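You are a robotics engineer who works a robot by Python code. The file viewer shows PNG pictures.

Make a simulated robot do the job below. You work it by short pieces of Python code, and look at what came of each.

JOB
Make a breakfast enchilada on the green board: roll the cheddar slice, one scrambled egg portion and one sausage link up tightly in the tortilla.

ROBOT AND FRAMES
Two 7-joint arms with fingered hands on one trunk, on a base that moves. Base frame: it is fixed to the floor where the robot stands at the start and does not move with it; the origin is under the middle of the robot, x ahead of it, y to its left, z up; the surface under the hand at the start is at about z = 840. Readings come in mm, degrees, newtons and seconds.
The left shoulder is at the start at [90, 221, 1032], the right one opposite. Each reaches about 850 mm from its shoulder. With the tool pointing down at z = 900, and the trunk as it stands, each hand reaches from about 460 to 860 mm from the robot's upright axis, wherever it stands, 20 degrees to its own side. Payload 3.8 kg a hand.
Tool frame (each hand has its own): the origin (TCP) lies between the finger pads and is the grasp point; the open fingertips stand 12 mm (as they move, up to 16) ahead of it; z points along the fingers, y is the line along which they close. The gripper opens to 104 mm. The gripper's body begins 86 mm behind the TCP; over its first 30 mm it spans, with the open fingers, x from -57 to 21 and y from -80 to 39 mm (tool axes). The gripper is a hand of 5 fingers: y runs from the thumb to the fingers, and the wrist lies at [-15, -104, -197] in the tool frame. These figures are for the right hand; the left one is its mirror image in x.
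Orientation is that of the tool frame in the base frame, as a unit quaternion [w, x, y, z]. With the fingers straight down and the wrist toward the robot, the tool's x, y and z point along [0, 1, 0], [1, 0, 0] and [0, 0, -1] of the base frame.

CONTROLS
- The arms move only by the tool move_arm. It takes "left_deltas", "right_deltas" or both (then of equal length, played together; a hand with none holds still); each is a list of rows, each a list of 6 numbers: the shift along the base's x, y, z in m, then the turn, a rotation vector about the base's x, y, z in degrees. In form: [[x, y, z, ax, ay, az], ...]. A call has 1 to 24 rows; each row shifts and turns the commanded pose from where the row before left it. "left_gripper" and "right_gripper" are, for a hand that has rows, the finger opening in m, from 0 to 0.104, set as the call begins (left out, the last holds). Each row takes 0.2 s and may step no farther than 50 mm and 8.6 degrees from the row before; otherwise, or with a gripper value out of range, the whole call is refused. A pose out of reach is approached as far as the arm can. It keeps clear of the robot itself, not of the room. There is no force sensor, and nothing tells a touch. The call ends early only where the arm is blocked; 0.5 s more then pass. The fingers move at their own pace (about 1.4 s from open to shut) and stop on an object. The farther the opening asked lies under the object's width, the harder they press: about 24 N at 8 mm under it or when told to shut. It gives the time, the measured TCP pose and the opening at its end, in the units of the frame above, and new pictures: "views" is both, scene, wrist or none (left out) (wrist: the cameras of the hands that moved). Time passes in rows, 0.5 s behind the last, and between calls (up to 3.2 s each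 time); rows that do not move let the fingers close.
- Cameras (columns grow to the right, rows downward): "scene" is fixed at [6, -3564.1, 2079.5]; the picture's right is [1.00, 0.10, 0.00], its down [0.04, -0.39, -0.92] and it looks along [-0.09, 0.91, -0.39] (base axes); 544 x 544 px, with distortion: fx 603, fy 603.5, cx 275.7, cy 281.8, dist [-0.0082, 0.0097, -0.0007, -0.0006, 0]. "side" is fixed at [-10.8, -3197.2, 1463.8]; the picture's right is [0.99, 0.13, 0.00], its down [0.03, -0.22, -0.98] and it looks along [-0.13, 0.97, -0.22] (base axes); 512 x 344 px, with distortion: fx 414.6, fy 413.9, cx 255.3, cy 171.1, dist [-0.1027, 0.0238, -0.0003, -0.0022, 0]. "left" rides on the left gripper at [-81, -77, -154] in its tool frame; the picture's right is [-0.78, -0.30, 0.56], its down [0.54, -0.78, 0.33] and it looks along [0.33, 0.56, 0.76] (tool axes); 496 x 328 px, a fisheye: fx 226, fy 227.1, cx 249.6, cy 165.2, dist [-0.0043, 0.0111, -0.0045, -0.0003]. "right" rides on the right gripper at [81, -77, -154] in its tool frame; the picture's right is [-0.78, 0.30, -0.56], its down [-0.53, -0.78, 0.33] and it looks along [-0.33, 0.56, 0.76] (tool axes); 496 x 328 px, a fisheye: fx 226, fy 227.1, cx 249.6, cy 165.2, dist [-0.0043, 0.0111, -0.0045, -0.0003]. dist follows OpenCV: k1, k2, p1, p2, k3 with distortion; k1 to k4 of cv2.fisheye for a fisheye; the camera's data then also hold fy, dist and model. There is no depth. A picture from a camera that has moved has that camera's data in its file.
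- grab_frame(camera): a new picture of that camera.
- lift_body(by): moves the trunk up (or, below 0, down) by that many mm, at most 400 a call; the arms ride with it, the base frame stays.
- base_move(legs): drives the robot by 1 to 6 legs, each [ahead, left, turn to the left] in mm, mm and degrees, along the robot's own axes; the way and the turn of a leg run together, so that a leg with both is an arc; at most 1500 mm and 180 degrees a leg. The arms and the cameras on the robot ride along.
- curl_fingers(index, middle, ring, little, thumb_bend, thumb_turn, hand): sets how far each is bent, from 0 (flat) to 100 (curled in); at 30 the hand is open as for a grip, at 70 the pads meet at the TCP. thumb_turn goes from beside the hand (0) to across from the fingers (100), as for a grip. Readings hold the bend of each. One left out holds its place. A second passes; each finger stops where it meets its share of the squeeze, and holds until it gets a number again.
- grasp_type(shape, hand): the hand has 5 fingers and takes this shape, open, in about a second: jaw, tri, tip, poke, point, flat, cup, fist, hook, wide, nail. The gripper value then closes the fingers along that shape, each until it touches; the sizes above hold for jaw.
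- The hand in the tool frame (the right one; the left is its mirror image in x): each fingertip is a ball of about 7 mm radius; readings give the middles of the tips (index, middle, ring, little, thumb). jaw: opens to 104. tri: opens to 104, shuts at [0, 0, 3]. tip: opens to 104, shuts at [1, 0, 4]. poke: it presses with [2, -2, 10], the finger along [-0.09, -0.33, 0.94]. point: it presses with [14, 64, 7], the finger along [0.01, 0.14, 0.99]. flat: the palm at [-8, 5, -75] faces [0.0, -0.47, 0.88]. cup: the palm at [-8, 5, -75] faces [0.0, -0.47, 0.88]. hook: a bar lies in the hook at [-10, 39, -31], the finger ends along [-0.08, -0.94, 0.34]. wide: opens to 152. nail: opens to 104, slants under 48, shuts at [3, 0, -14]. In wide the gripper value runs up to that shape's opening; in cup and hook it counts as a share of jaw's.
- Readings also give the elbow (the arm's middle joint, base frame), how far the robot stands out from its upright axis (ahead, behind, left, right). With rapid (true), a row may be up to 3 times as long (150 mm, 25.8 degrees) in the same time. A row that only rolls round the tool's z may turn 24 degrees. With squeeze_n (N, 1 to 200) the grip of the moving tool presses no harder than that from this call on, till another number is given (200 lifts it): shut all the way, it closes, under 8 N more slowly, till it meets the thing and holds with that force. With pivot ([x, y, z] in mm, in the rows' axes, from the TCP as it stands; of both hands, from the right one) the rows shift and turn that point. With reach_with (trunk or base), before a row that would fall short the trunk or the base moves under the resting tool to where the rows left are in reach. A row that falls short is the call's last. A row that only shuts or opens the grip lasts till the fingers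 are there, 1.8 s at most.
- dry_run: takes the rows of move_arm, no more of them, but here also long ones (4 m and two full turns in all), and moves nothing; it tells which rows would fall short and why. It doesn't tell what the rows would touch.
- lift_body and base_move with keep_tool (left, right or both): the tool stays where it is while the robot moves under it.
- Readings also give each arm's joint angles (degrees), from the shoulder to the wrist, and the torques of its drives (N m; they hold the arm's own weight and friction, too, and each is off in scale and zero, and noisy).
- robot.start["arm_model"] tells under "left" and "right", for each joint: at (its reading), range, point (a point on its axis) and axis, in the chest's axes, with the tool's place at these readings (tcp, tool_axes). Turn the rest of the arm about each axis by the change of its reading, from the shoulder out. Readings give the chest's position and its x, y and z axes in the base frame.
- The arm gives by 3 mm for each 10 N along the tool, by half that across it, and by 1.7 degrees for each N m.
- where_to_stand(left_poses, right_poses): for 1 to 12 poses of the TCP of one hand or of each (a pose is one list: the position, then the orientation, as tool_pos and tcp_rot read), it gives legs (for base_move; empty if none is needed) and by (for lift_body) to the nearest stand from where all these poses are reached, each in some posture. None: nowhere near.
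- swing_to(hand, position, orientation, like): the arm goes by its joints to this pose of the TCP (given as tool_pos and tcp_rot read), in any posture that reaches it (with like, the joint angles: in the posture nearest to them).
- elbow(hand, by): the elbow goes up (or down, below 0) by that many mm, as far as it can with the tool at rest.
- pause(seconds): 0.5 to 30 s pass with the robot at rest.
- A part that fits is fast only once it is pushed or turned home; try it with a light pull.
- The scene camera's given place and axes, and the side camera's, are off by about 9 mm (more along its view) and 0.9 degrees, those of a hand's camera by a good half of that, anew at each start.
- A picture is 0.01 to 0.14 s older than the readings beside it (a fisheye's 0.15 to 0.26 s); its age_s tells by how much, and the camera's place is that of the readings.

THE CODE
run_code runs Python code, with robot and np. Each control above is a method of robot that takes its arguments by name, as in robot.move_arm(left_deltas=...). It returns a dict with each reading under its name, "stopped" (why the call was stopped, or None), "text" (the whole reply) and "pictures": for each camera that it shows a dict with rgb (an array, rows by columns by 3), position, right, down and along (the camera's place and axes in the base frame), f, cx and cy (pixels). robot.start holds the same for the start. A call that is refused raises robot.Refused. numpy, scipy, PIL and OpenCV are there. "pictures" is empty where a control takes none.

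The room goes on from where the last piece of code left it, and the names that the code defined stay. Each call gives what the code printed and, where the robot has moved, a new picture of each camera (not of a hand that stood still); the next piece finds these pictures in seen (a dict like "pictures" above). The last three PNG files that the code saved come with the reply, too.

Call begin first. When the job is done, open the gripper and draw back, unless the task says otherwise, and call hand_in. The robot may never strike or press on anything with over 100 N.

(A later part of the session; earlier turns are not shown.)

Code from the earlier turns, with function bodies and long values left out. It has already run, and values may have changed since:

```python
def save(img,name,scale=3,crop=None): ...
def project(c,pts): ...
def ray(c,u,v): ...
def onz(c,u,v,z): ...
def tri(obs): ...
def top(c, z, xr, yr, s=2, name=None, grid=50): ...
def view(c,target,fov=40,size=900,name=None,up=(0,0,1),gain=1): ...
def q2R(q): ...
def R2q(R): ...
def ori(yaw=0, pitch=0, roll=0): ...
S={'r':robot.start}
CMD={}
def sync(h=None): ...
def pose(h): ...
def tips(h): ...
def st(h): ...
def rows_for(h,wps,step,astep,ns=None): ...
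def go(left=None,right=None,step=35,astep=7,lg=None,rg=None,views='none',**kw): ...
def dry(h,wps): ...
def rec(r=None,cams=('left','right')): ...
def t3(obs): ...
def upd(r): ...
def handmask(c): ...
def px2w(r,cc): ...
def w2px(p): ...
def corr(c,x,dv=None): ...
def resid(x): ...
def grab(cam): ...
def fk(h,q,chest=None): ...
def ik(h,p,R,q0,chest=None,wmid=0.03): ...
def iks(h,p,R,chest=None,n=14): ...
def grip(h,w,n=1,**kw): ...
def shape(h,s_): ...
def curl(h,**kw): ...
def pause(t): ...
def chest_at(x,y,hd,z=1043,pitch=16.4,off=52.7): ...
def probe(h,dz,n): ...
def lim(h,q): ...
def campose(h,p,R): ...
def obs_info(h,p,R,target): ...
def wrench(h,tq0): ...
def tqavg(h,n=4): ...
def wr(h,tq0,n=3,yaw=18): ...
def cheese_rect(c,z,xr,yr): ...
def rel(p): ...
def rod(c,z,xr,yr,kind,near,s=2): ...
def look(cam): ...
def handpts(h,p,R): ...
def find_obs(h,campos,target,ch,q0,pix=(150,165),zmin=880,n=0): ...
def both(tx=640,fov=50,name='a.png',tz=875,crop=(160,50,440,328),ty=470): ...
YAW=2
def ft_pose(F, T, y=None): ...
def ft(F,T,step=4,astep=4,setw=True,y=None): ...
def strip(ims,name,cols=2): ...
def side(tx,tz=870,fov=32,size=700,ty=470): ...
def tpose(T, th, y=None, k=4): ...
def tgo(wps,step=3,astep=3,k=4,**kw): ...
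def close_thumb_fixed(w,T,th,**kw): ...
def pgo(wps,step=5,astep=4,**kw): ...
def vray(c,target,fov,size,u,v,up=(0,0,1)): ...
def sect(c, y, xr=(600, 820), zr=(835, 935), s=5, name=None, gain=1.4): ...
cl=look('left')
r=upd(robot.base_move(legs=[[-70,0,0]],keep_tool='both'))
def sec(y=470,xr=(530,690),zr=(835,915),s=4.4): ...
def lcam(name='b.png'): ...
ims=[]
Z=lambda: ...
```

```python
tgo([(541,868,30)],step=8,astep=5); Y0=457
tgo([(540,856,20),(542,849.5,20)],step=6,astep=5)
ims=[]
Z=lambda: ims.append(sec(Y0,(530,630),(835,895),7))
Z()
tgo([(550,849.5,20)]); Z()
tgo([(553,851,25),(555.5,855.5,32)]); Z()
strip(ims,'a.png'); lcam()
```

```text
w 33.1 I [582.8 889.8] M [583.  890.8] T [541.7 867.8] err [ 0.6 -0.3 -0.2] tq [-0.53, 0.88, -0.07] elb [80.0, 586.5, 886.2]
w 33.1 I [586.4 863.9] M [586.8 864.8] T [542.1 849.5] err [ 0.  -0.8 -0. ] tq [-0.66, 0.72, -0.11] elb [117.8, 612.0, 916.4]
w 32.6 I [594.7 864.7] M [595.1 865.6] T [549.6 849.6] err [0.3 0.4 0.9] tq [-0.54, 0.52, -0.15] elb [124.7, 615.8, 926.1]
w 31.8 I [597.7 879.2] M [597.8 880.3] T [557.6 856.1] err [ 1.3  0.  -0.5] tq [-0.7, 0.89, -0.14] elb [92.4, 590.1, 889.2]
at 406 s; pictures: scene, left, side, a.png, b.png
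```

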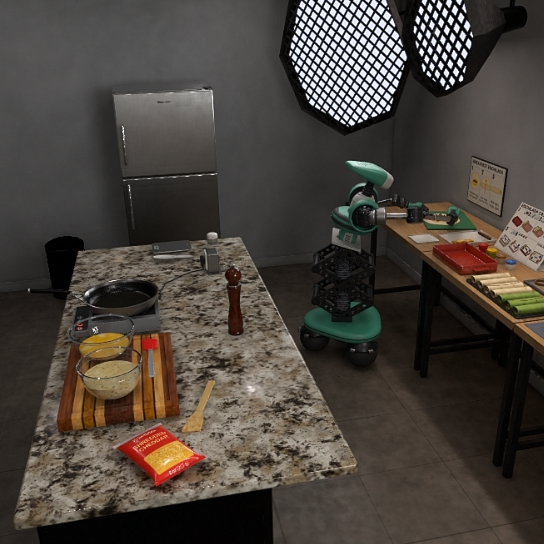

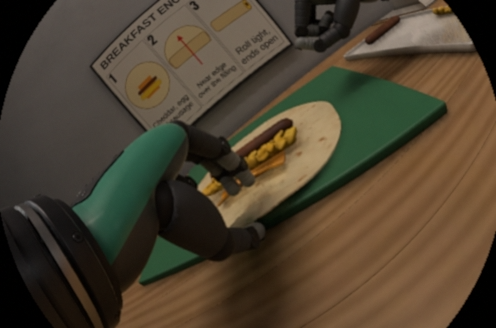

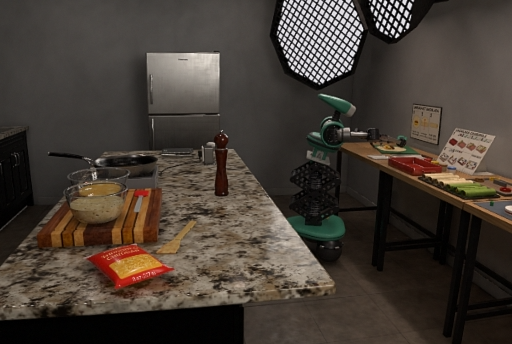

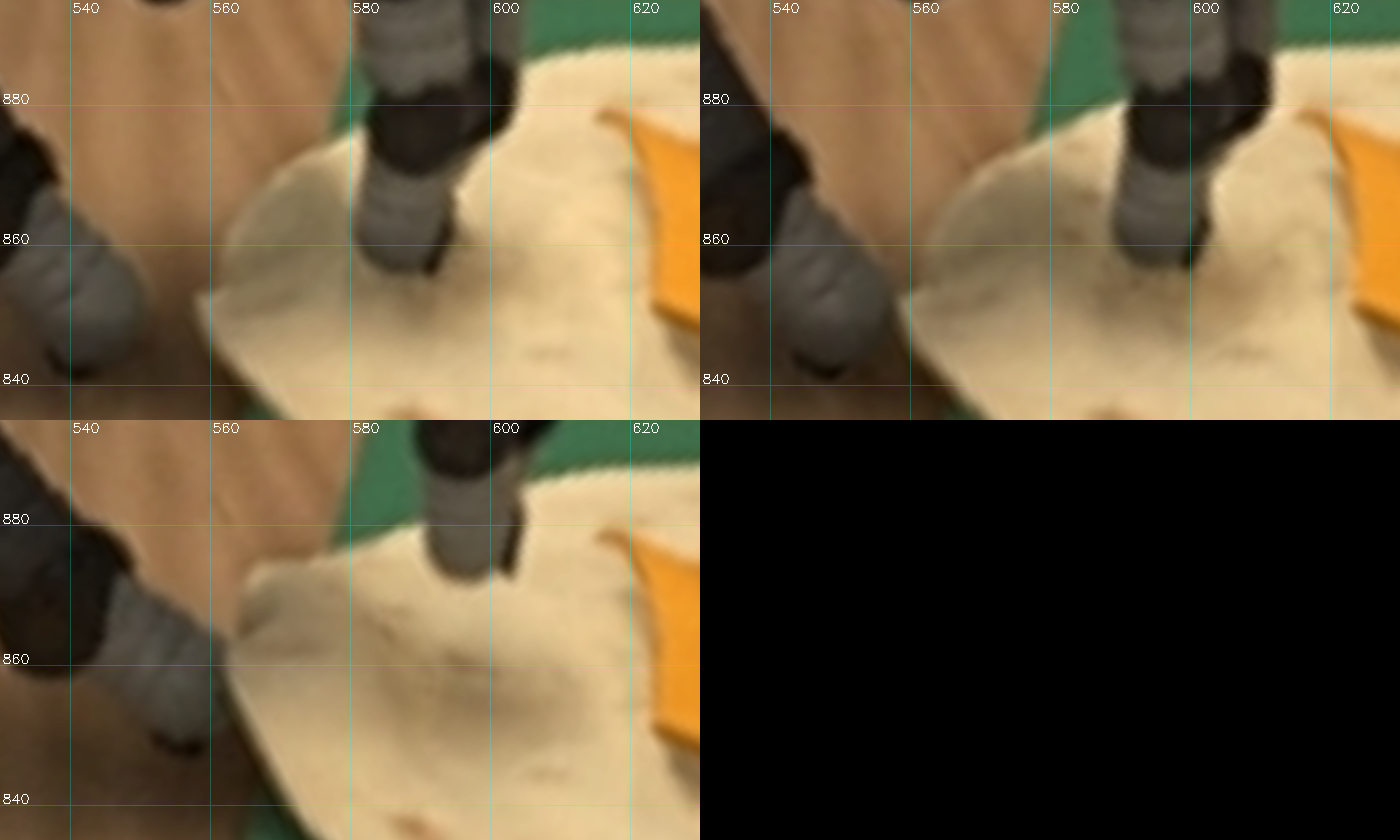

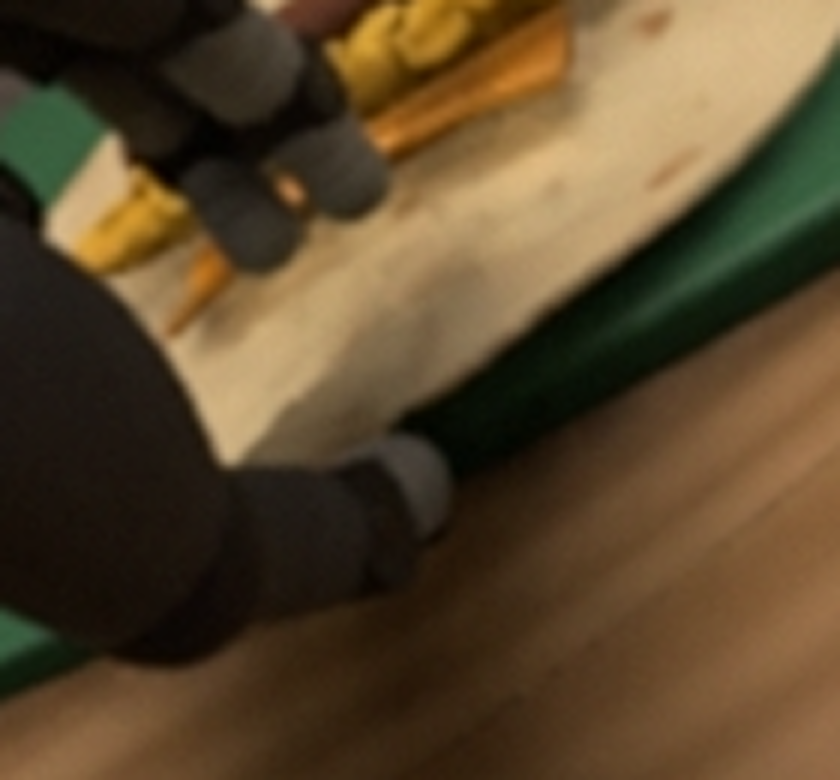

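```python
ims=[]
tgo([(558,862,41)]); Z()
tgo([(563,866,43)]); Z()
tgo([(571,866,43)]); Z()
strip(ims,'a.png'); lcam()
```

```text
w 31.8 I [594.2 891.1] M [594.2 892.3] T [558.  862.3] err [ 0.1 -0.1  0.2] tq [-0.64, 0.91, -0.12] elb [69.1, 566.2, 862.8]
w 31.8 I [598.2 895.8] M [598.2 897.1] T [563.3 865.6] err [ 0.2 -0.2 -0.4] tq [-0.65, 0.97, -0.13] elb [68.8, 560.0, 855.7]
w 31.8 I [607.8 895.7] M [607.8 897. ] T [572.9 865.5] err [ 1.8 -0.4 -0.5] tq [-0.53, 0.93, -0.13] elb [80.5, 563.8, 855.8]
at 411 s; pictures: scene, left, side, a.png, b.png
```

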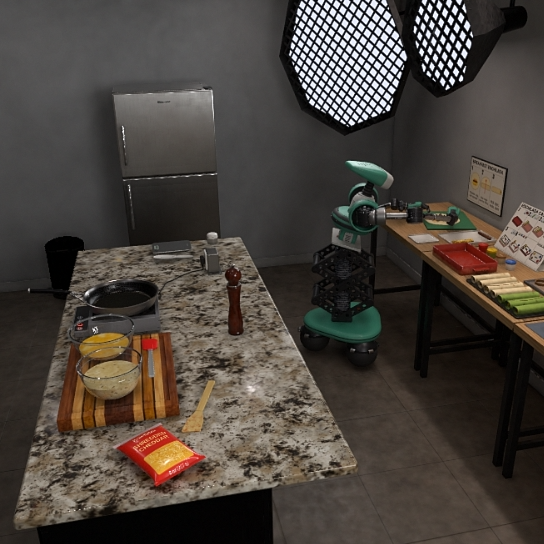

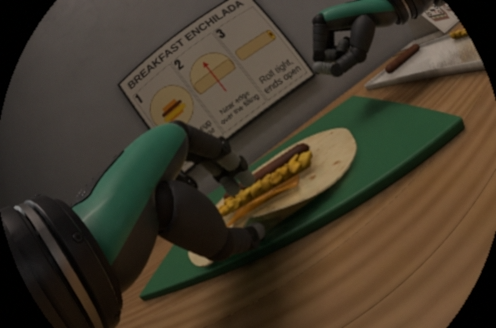

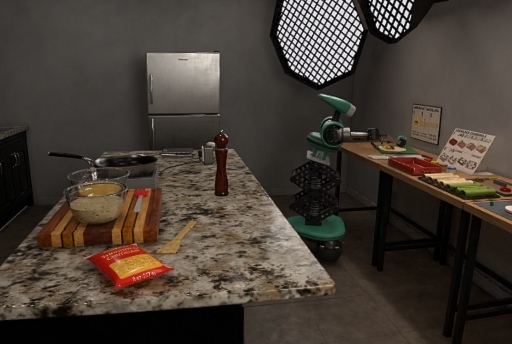

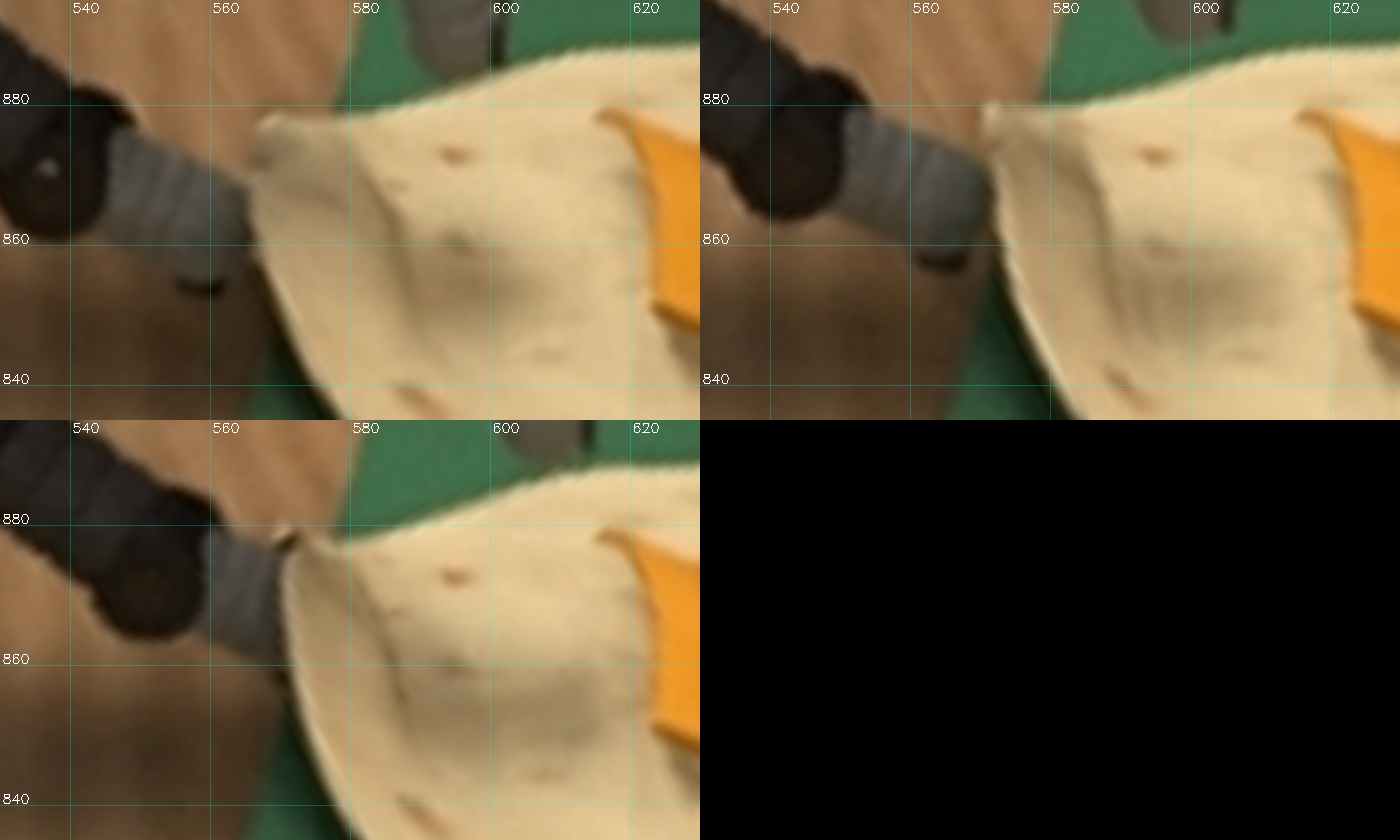

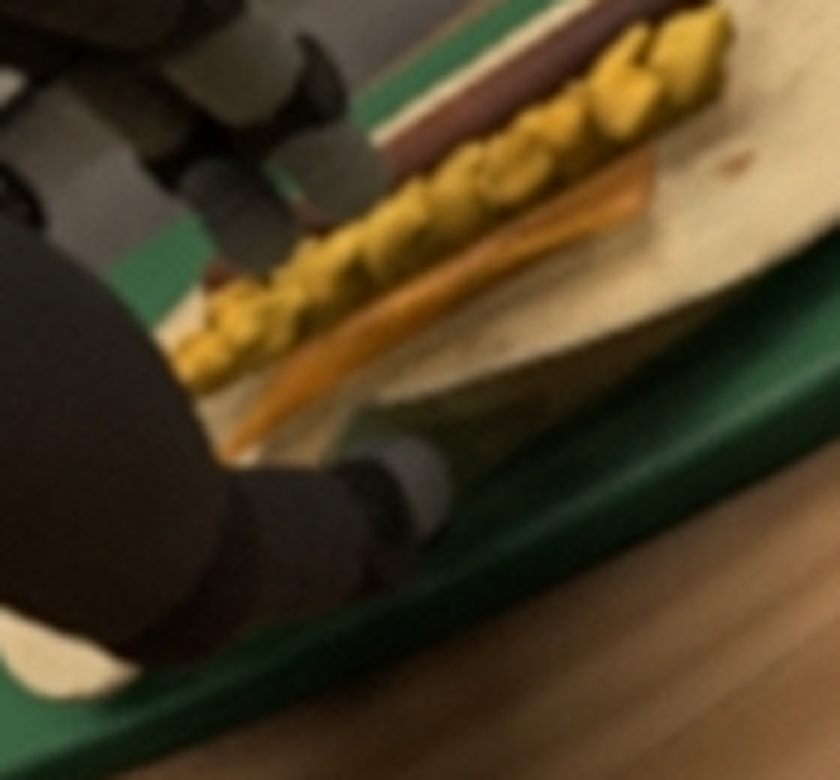

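```python
pause(0.5)
print(st('left')); print(st('right'))
```

```text
left pos [587.9 457.3 883.6] err [ 1.8 -0.2 -0.4] rerr [-0.  -0.1  0. ] w 31.8 bend [57.0, 57.0, 95.0, 96.0, 58.0, 100.0]
None
right pos [731.2 332.  912.3] err [ 1.2 -3.  -2.7] rerr [-0.5  0.2  0.2] w 0.0 bend [100.0, 100.0, 100.0, 100.0, 86.0, 85.0]
None
at 411 s; pictures: scene, side
```

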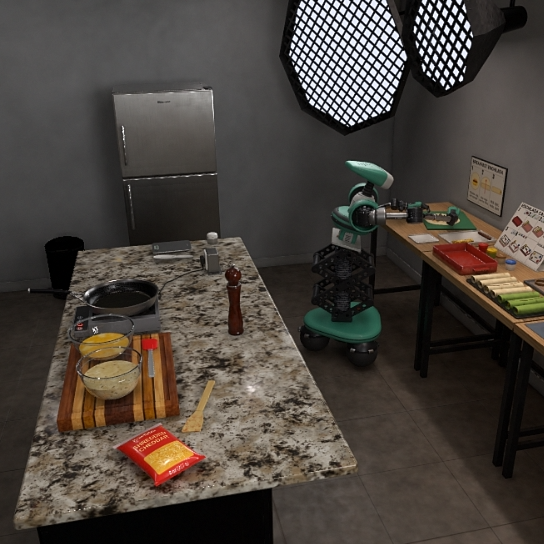

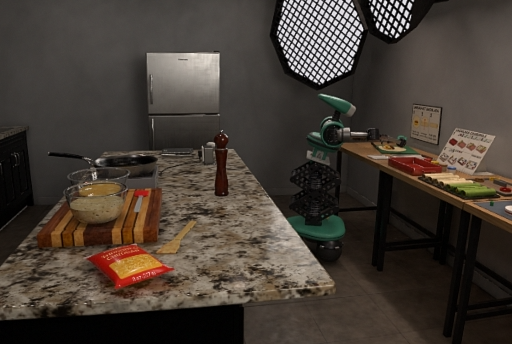

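```python
both(660,60); save(grab('left'),'b.png',2)
print(Y0,YAW,tips('left'))
```

```text
457 2 [[607.8 450.3 895.8]
 [607.8 465.4 897.1]
 [544.7 480.8 919. ]
 [537.9 492.6 922.9]
 [572.9 457.1 865.6]]
at 412 s; pictures: scene, side, a.png, l_a.png, b.png
```

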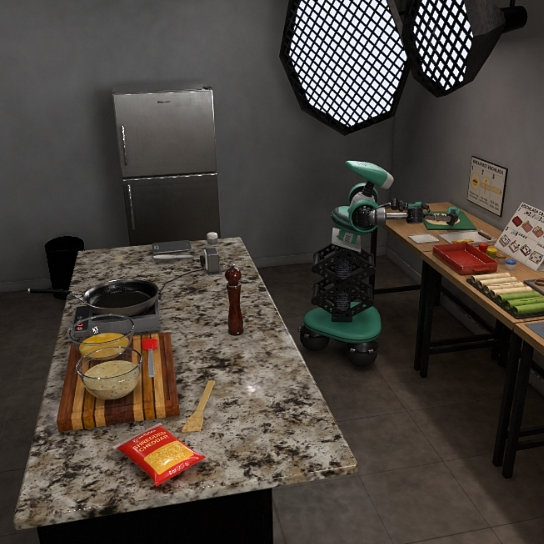

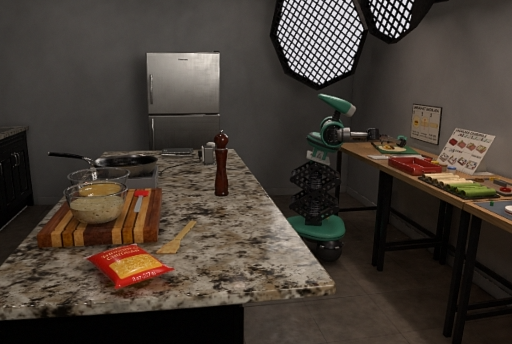

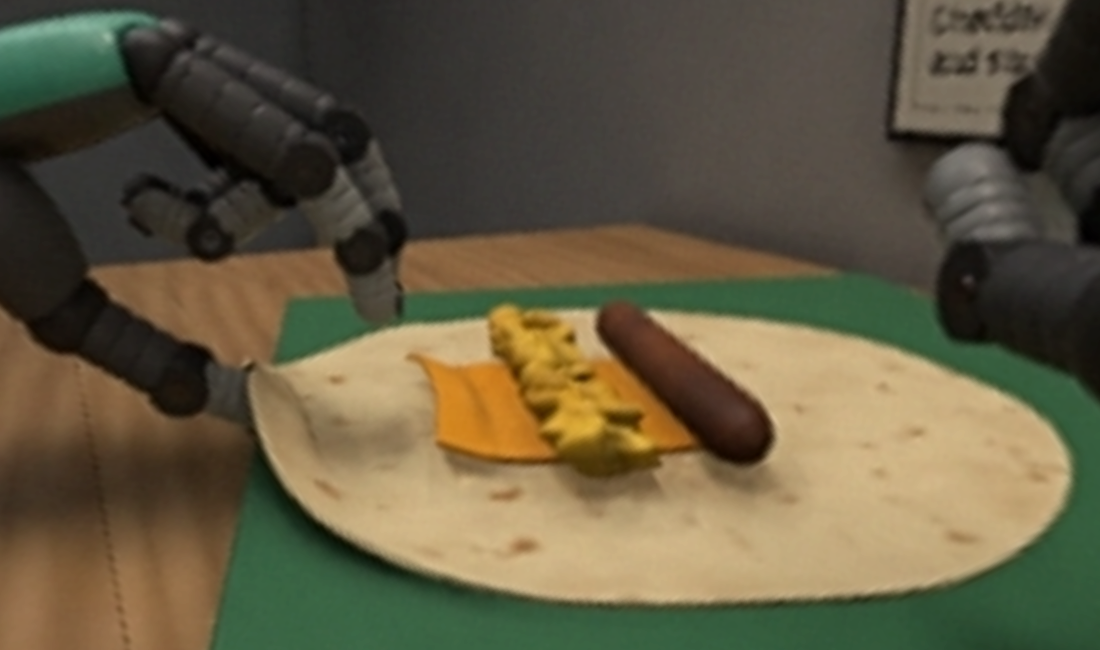

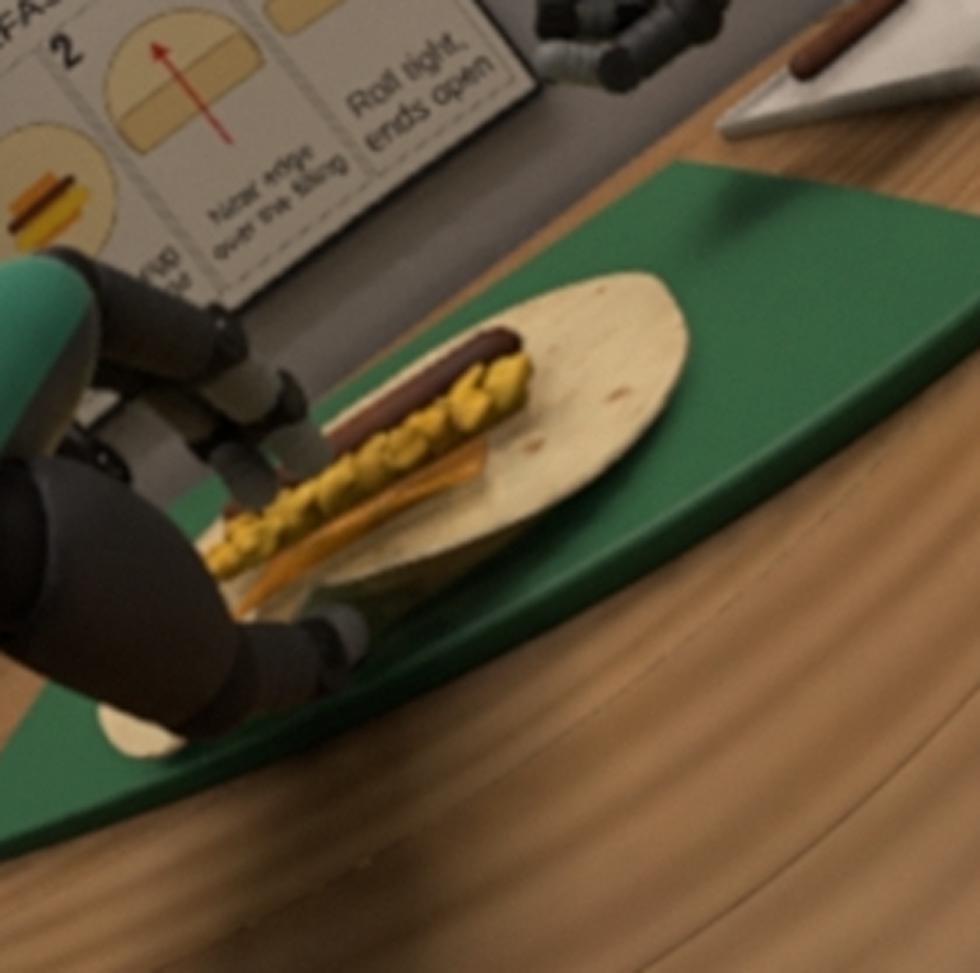

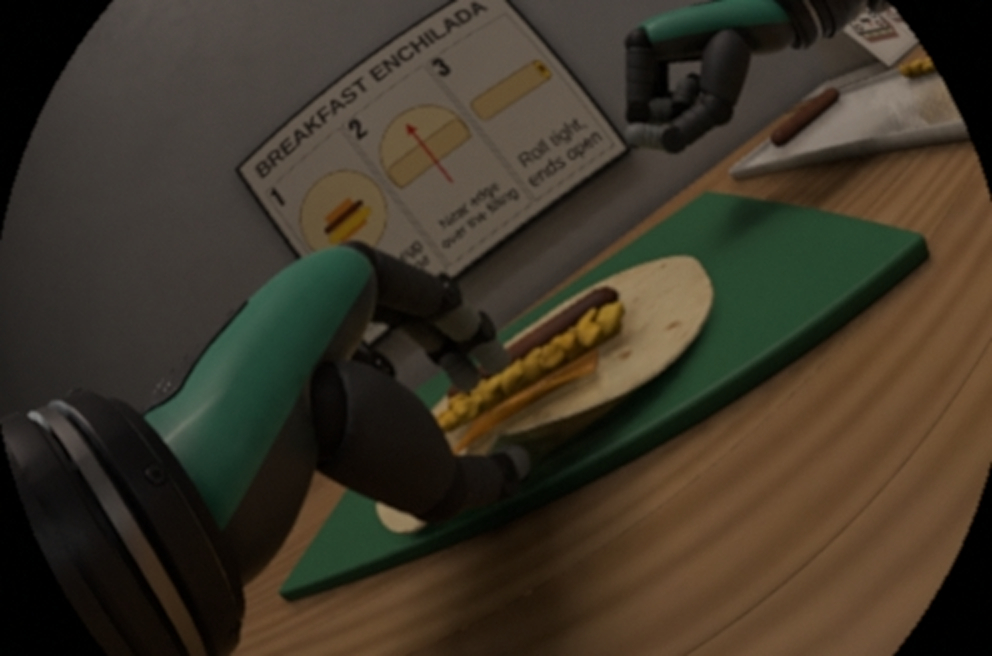

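```python
ims=[]
Y0=463; tgo([(572,865,43)]); Y0=470; tgo([(574,864.5,43)]); Z()
tgo([(578,864.5,43),(586,864.5,44)]); Z()
tgo([(577,864,44)]); Z()
tgo([(578,866,20)]); Z()
strip(ims,'a.png'); lcam()
```

```text
w 31.8 I [607.2 894.9] M [607.2 896.2] T [572.3 864.7] err [ 0.2  0.7 -0.3] tq [-0.58, 0.93, -0.12] elb [77.3, 564.7, 856.7]
w 31.8 I [609.7 895.8] M [609.6 897. ] T [574.8 865.4] err [ 0.7 -1.   1. ] tq [-0.49, 0.85, -0.11] elb [71.9, 565.9, 857.1]
w 32.5 I [621.3 894.8] M [621.2 896. ] T [585.7 863.3] err [ 0.8  0.2 -0.5] tq [-0.62, 0.91, -0.06] elb [84.2, 573.7, 861.8]
w 32.2 I [612.9 895.8] M [612.8 897. ] T [578.5 864.5] err [1.6 1.2 0.5] tq [-0.55, 0.82, -0.14] elb [75.8, 566.4, 858.9]
w 32.2 I [623.6 879.7] M [624.  880.6] T [579.7 864.7] err [ 1.6  1.5 -1.2] tq [-0.69, 0.69, -0.1] elb [146.9, 624.7, 947.2]
at 421 s; pictures: scene, left, side, a.png, b.png
```

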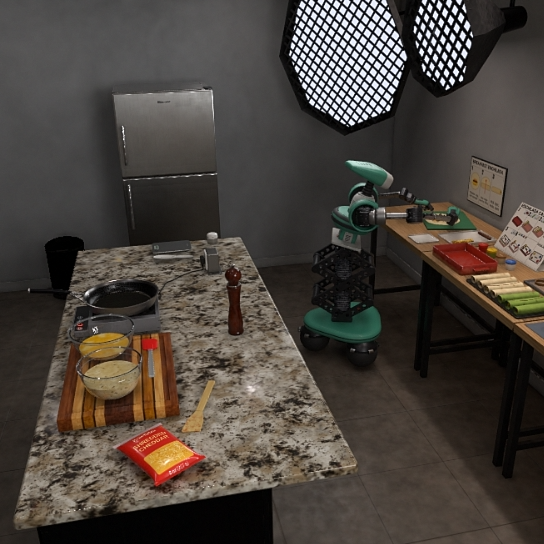

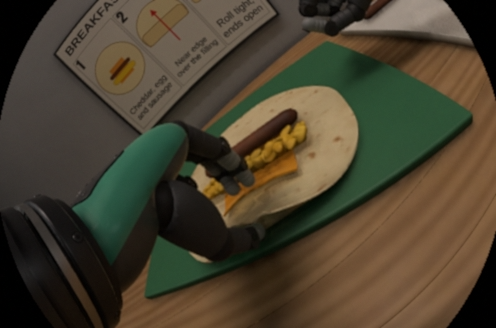

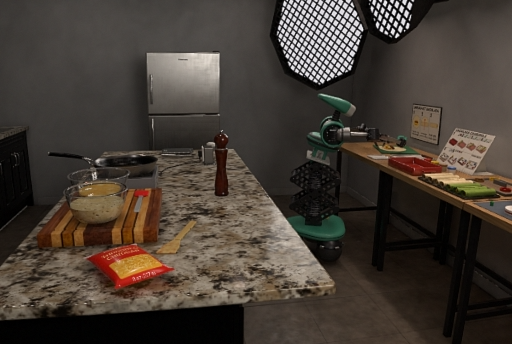

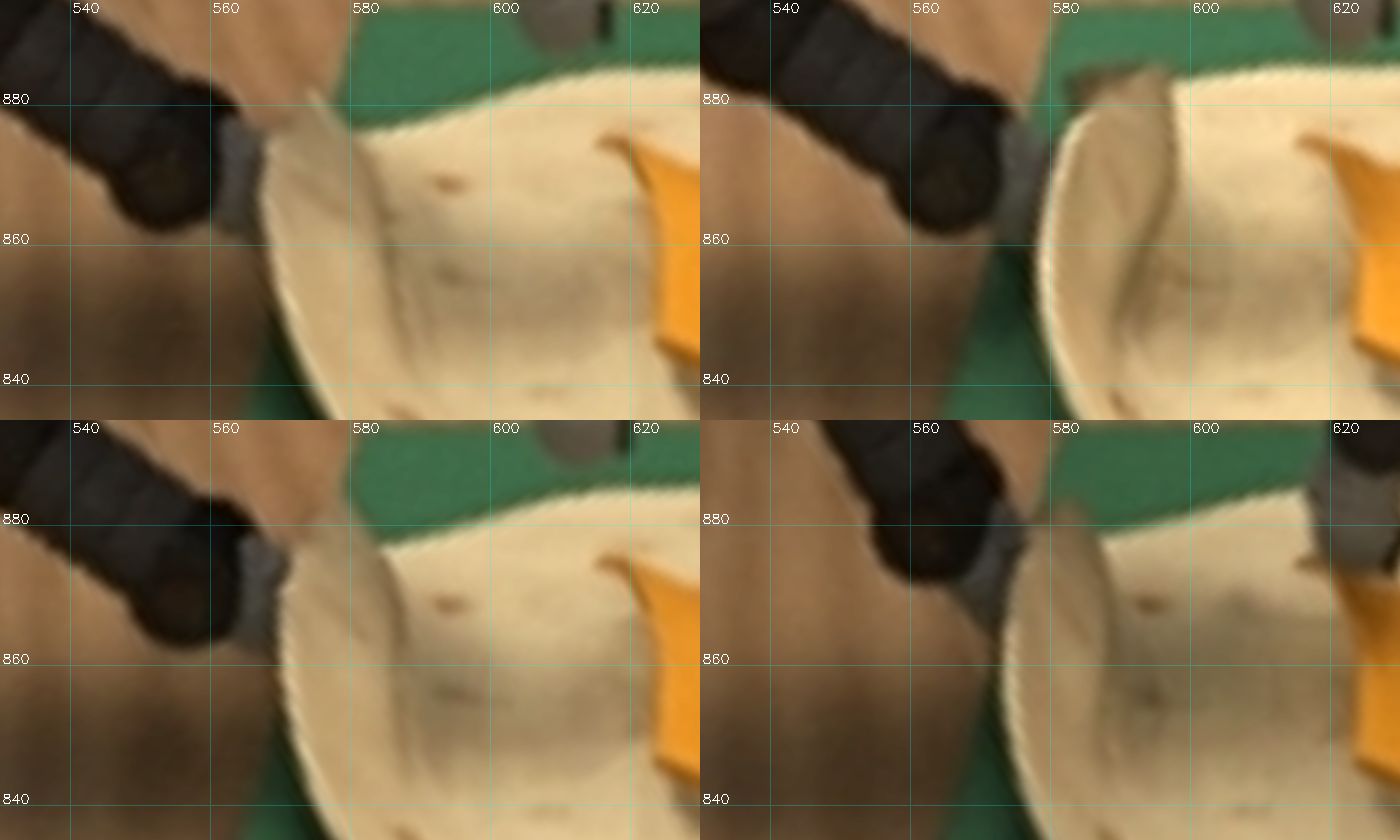

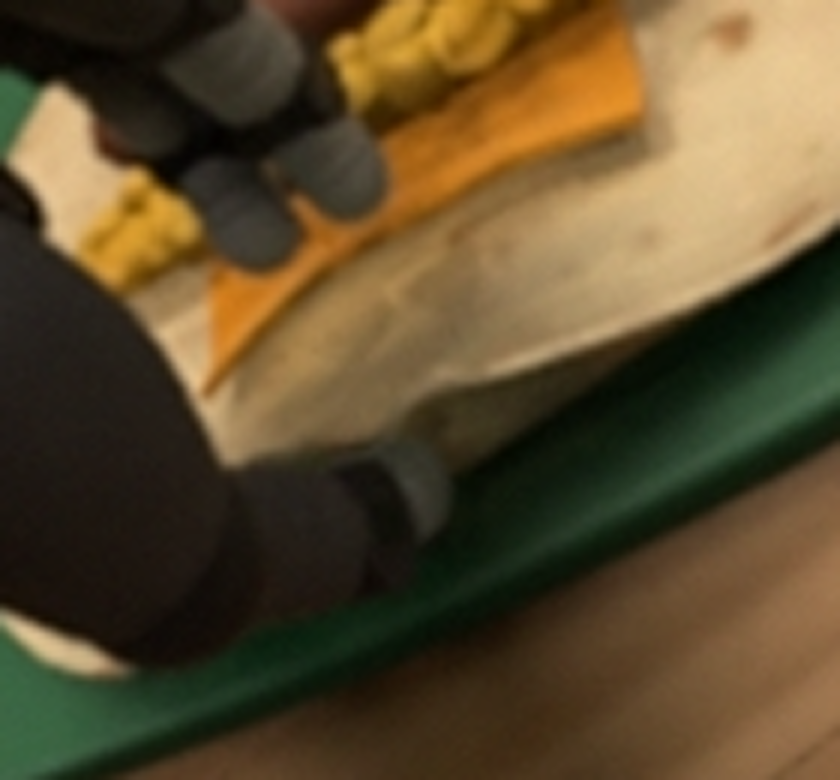

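```python
ims=[]
close_thumb_fixed(20,(578,866),20); close_thumb_fixed(10,(578,866),20); pause(0.5); print(tips('left')[[0,1,4]]); Z()
R=ori(2,20); go(left=(np.array([584.5,Y0,869.5])-R.apply([0,0,3]),R),lg=0,squeeze_n=4); pause(1.0); st('left'); print(tips('left')[[0,1,4]]); Z()
pgo([(586,880,17)]); Z()
pgo([(590,888,15)]); Z()
strip(ims,'a.png'); lcam()
```

```text
[[601.3 461.1 871.8]
 [600.9 478.2 872.4]
 [582.  468.4 866.9]]
left pos [584.4 469.2 872.2] err [ 0.9 -0.8 -0.1] rerr [-0.4 -0.2  0.1] w 0.0 bend [70.0, 70.0, 99.0, 100.0, 70.0, 100.0]
[[588.8 459.4 870.1]
 [589.5 477.2 869. ]
 [577.7 469.2 865.4]]
left pos [585.3 468.7 882.3] err [ 0.2 -1.3 -0.6] rerr [-0.3 -0.3  0.1] w 0.0 bend [70.0, 70.0, 100.0, 100.0, 70.0, 100.0]
[-9.3, 70.4, 33.2, 133.4, 49.6, -61.9, 38.6] [143.3, 628.1, 952.2]
left pos [589.3 469.1 891.9] err [ 0.1 -0.9  1. ] rerr [-0.3 -0.  -0.1] w 0.0 bend [70.0, 70.0, 100.0, 100.0, 70.0, 100.0]
[-7.3, 74.2, 32.8, 131.4, 53.6, -63.1, 39.1] [156.1, 632.0, 967.8]
at 431 s; pictures: scene, left, side, a.png, b.png
```

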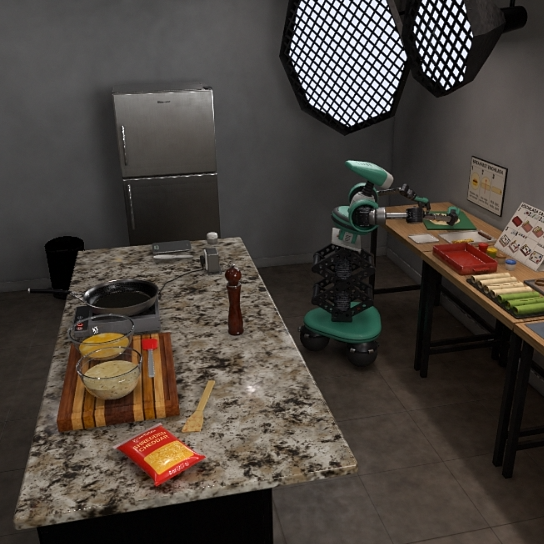

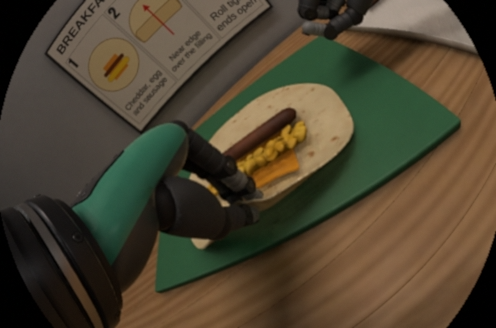

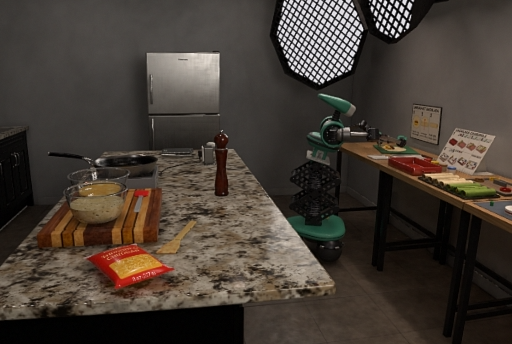

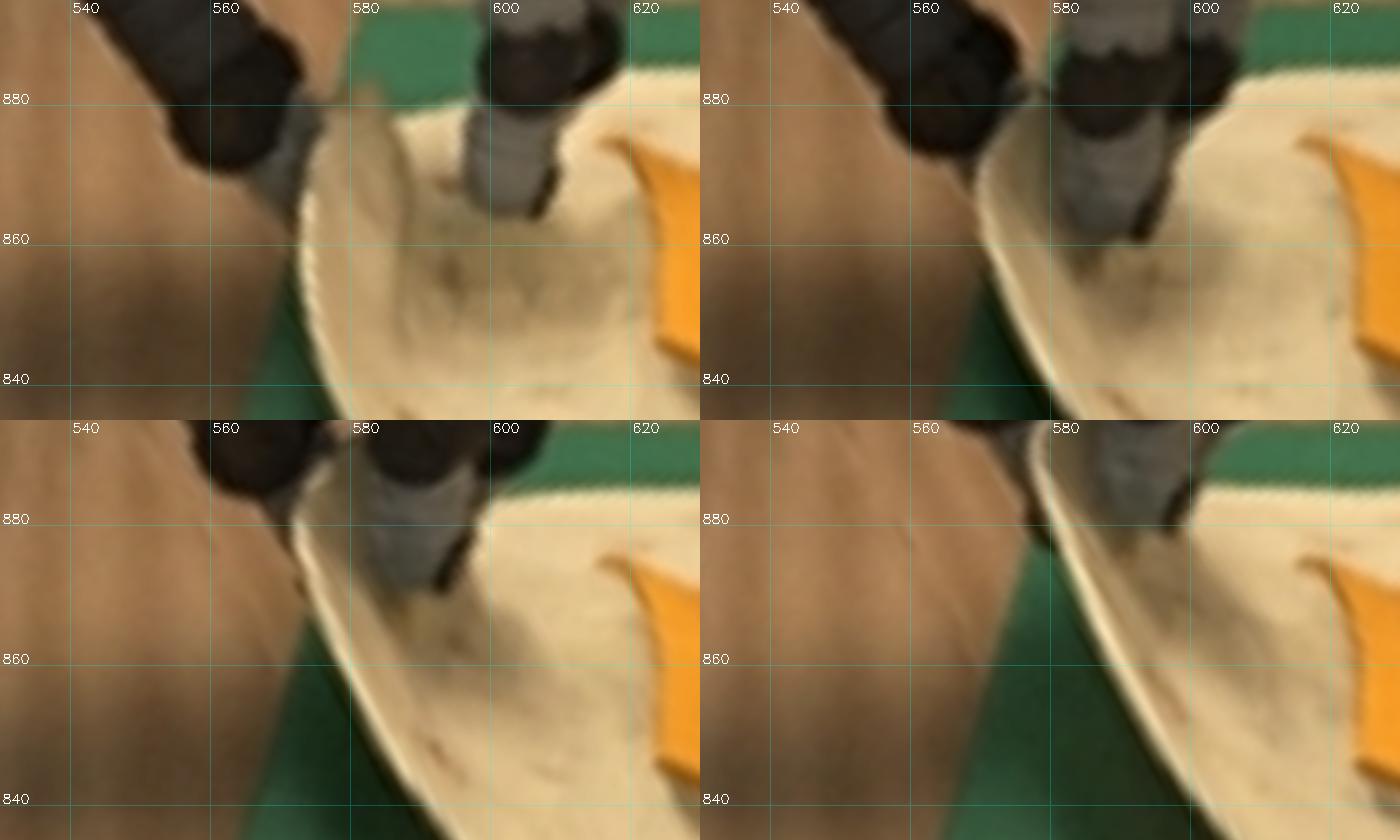

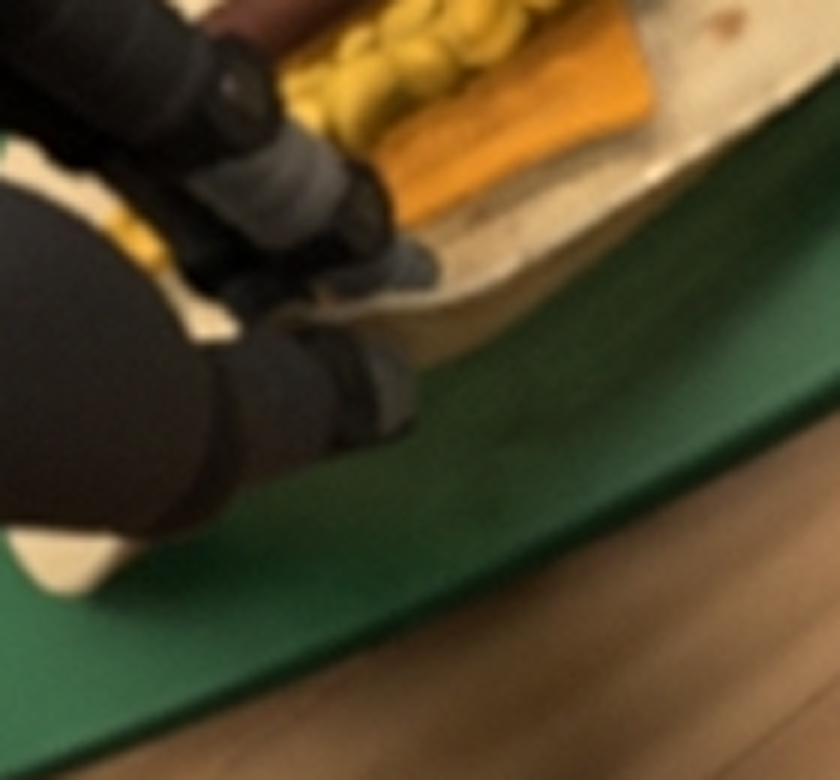

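```python
ims=[]
R=ori(2,20); print(dry('left',[(np.array([538,Y0,875.])-R.apply([0,0,3]),R)]))
ZZ=lambda: ims.append(sec(Y0,(520,740),(835,925),3.2))
ZZ()
pgo([(582,878,20),(572,875,22)],step=3); ZZ()
pgo([(558,875,22)],step=2.5); ZZ()
strip(ims,'a.png'); lcam()
```

```text
every row is in reach
left fingertips at the last pose, as now bent (base frame): [[543.0, 460.0, 875.0], [543.0, 478.0, 874.0], [510.0, 494.0, 934.0], [508.0, 506.0, 938.0], [532.0, 470.0, 871.0]]
{'stopped': None, 'text': 'every row is in reach\nleft fingertips at the last pose, as now bent (base frame): [[543.0, 460.0, 875.0], [543.0, 478.0, 874.0], [510.0, 494.0, 934.0], [508.0, 506.0, 938.0], [532.0, 470.0, 871.0]]', 'every row is in reach': '', 'left fingertips at the last pose, as now bent (base frame)': [[543.0, 460.0, 875.0], [543.0, 478.0, 874.0], [510.0, 494.0, 934.0], [508.0, 506.0, 938.0], [532.0, 470.0, 871.0]], 'pictures': {}}
left pos [572.3 469.6 876.4] err [ 1.4 -0.4 -1.4] rerr [-0.2 -0.   0.1] w 0.0 bend [70.0, 70.0, 100.0, 100.0, 70.0, 100.0]
[-14.7, 62.0, 37.0, 138.4, 43.3, -59.3, 36.3] [116.6, 612.6, 920.8]
left pos [558.2 470.2 876.8] err [ 1.3  0.2 -1. ] rerr [-0.2 -0.   0.1] w 0.0 bend [70.0, 70.0, 100.0, 100.0, 70.0, 100.0]
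[-16.7, 58.5, 39.8, 140.8, 43.9, -60.5, 34.0] [100.7, 605.0, 904.2]
at 438 s; pictures: scene, left, side, a.png, b.png
```

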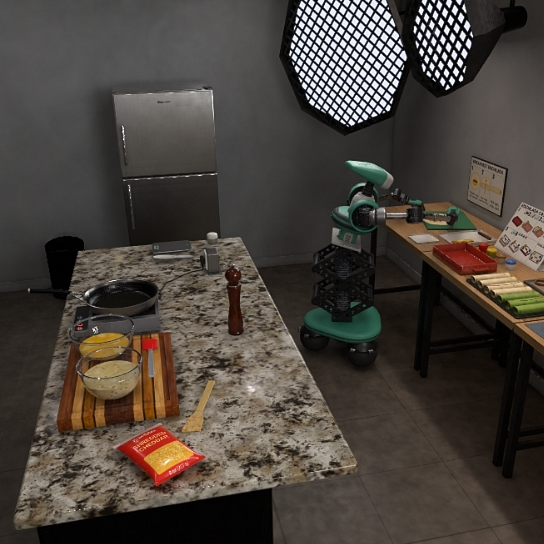

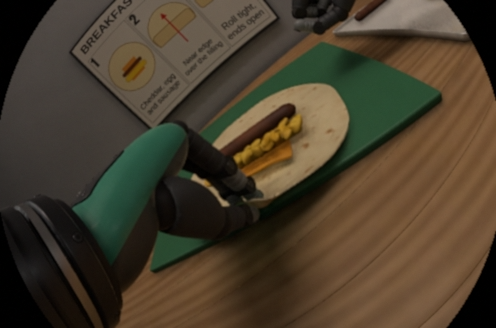

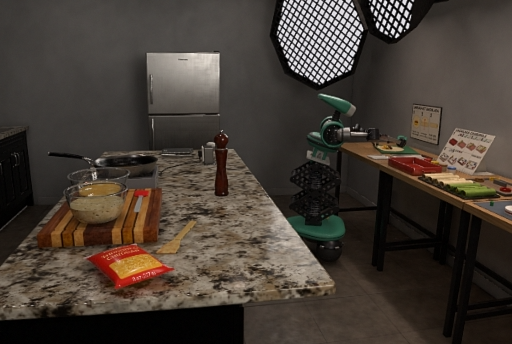

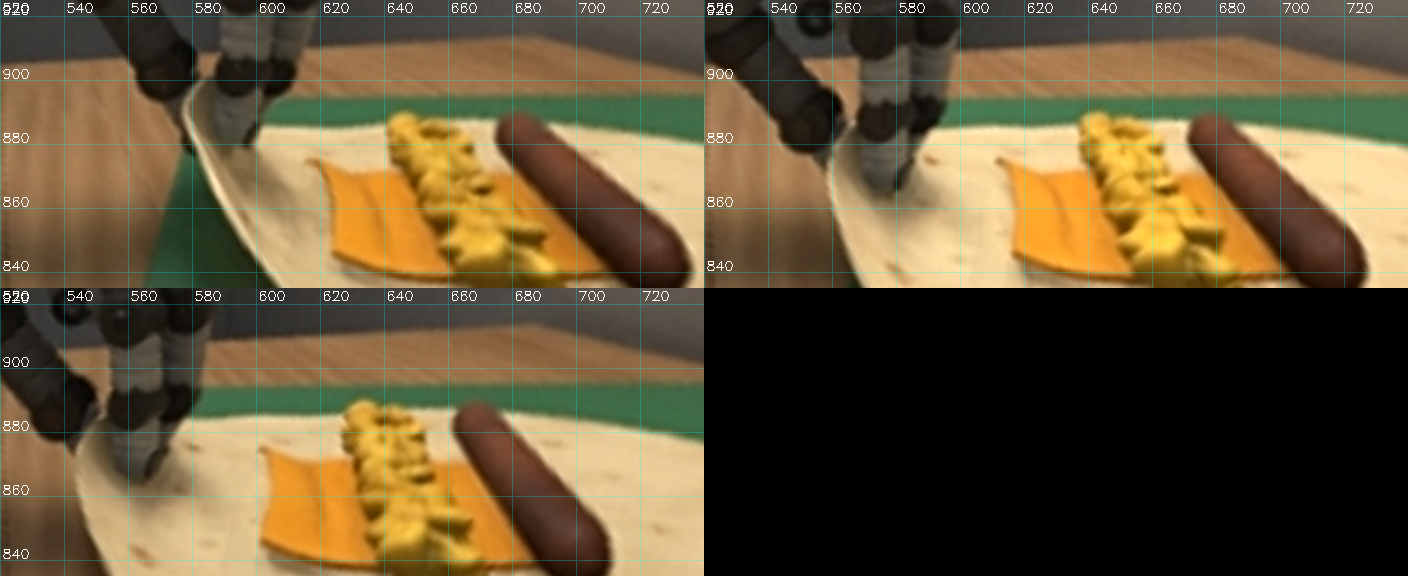

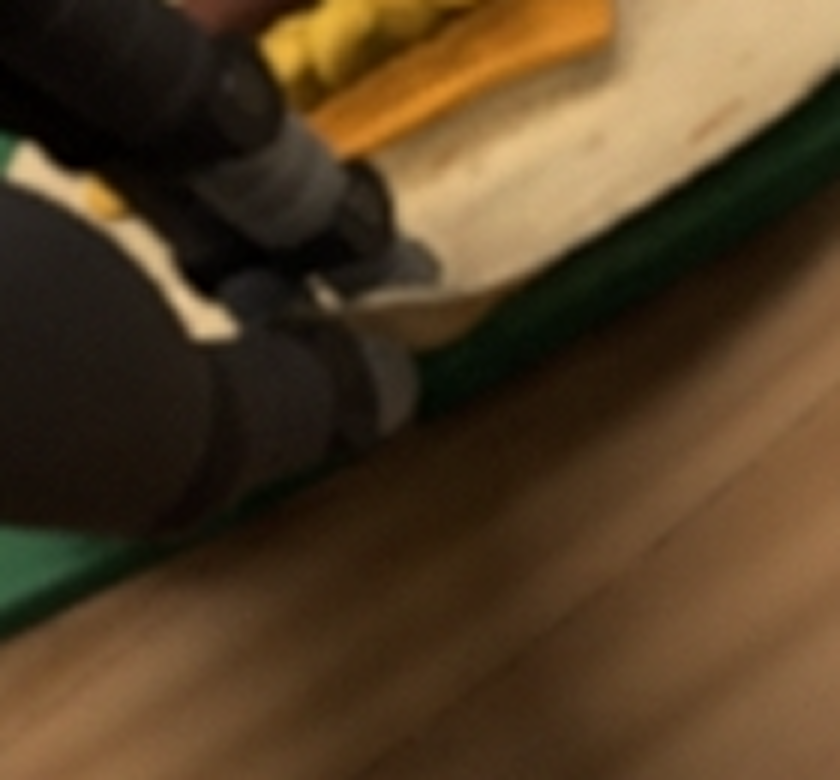

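```python
ims=[]
ZZ=lambda: ims.append(sec(Y0,(520,740),(835,935),3.2))
pgo([(538,875,20)],step=2.5); ZZ()
c=S['cr']; print('egg',rod(c,862,(560,760),(360,580),'egg',np.array([623,469]))); print('s',rod(c,863,(560,760),(360,580),'s',np.array([662,469])))
pgo([(548,888,15),(563,903,5)]); ZZ()
pgo([(583,913,-8)]); ZZ()
strip(ims,'a.png'); lcam()
```

```text
left pos [537.6 469.7 877.8] err [ 0.6 -0.3 -0. ] rerr [-0.3 -0.  -0.2] w 0.0 bend [70.0, 70.0, 100.0, 100.0, 70.0, 100.0]
[-18.6, 55.5, 43.7, 143.3, 47.5, -63.6, 30.7] [94.1, 597.8, 900.9]
egg (array([624.6, 486.8], dtype=float32), np.float32(90.599945), np.float32(178.57399), np.float32(30.919786))
s (array([664. , 486.5], dtype=float32), np.float32(90.0), np.float32(166.0), np.float32(18.0))
left pos [564.5 468.8 905.7] err [ 1.8 -1.2 -0.3] rerr [-0.4 -0.   0.3] w 0.0 bend [70.0, 70.0, 100.0, 100.0, 70.0, 100.0]
[-8.8, 80.4, 39.8, 129.3, 67.6, -72.5, 37.4] [167.4, 635.8, 999.3]
left pos [585.2 470.  914.7] err [ 1.8 -0.  -1.3] rerr [-0.3  0.1  0.1] w 0.0 bend [70.0, 70.0, 100.0, 100.0, 70.0, 100.0]
[-10.7, 101.3, 37.1, 114.3, 87.1, -70.5, 35.7] [216.6, 628.7, 1093.1]
at 446 s; pictures: scene, left, side, a.png, b.png
```

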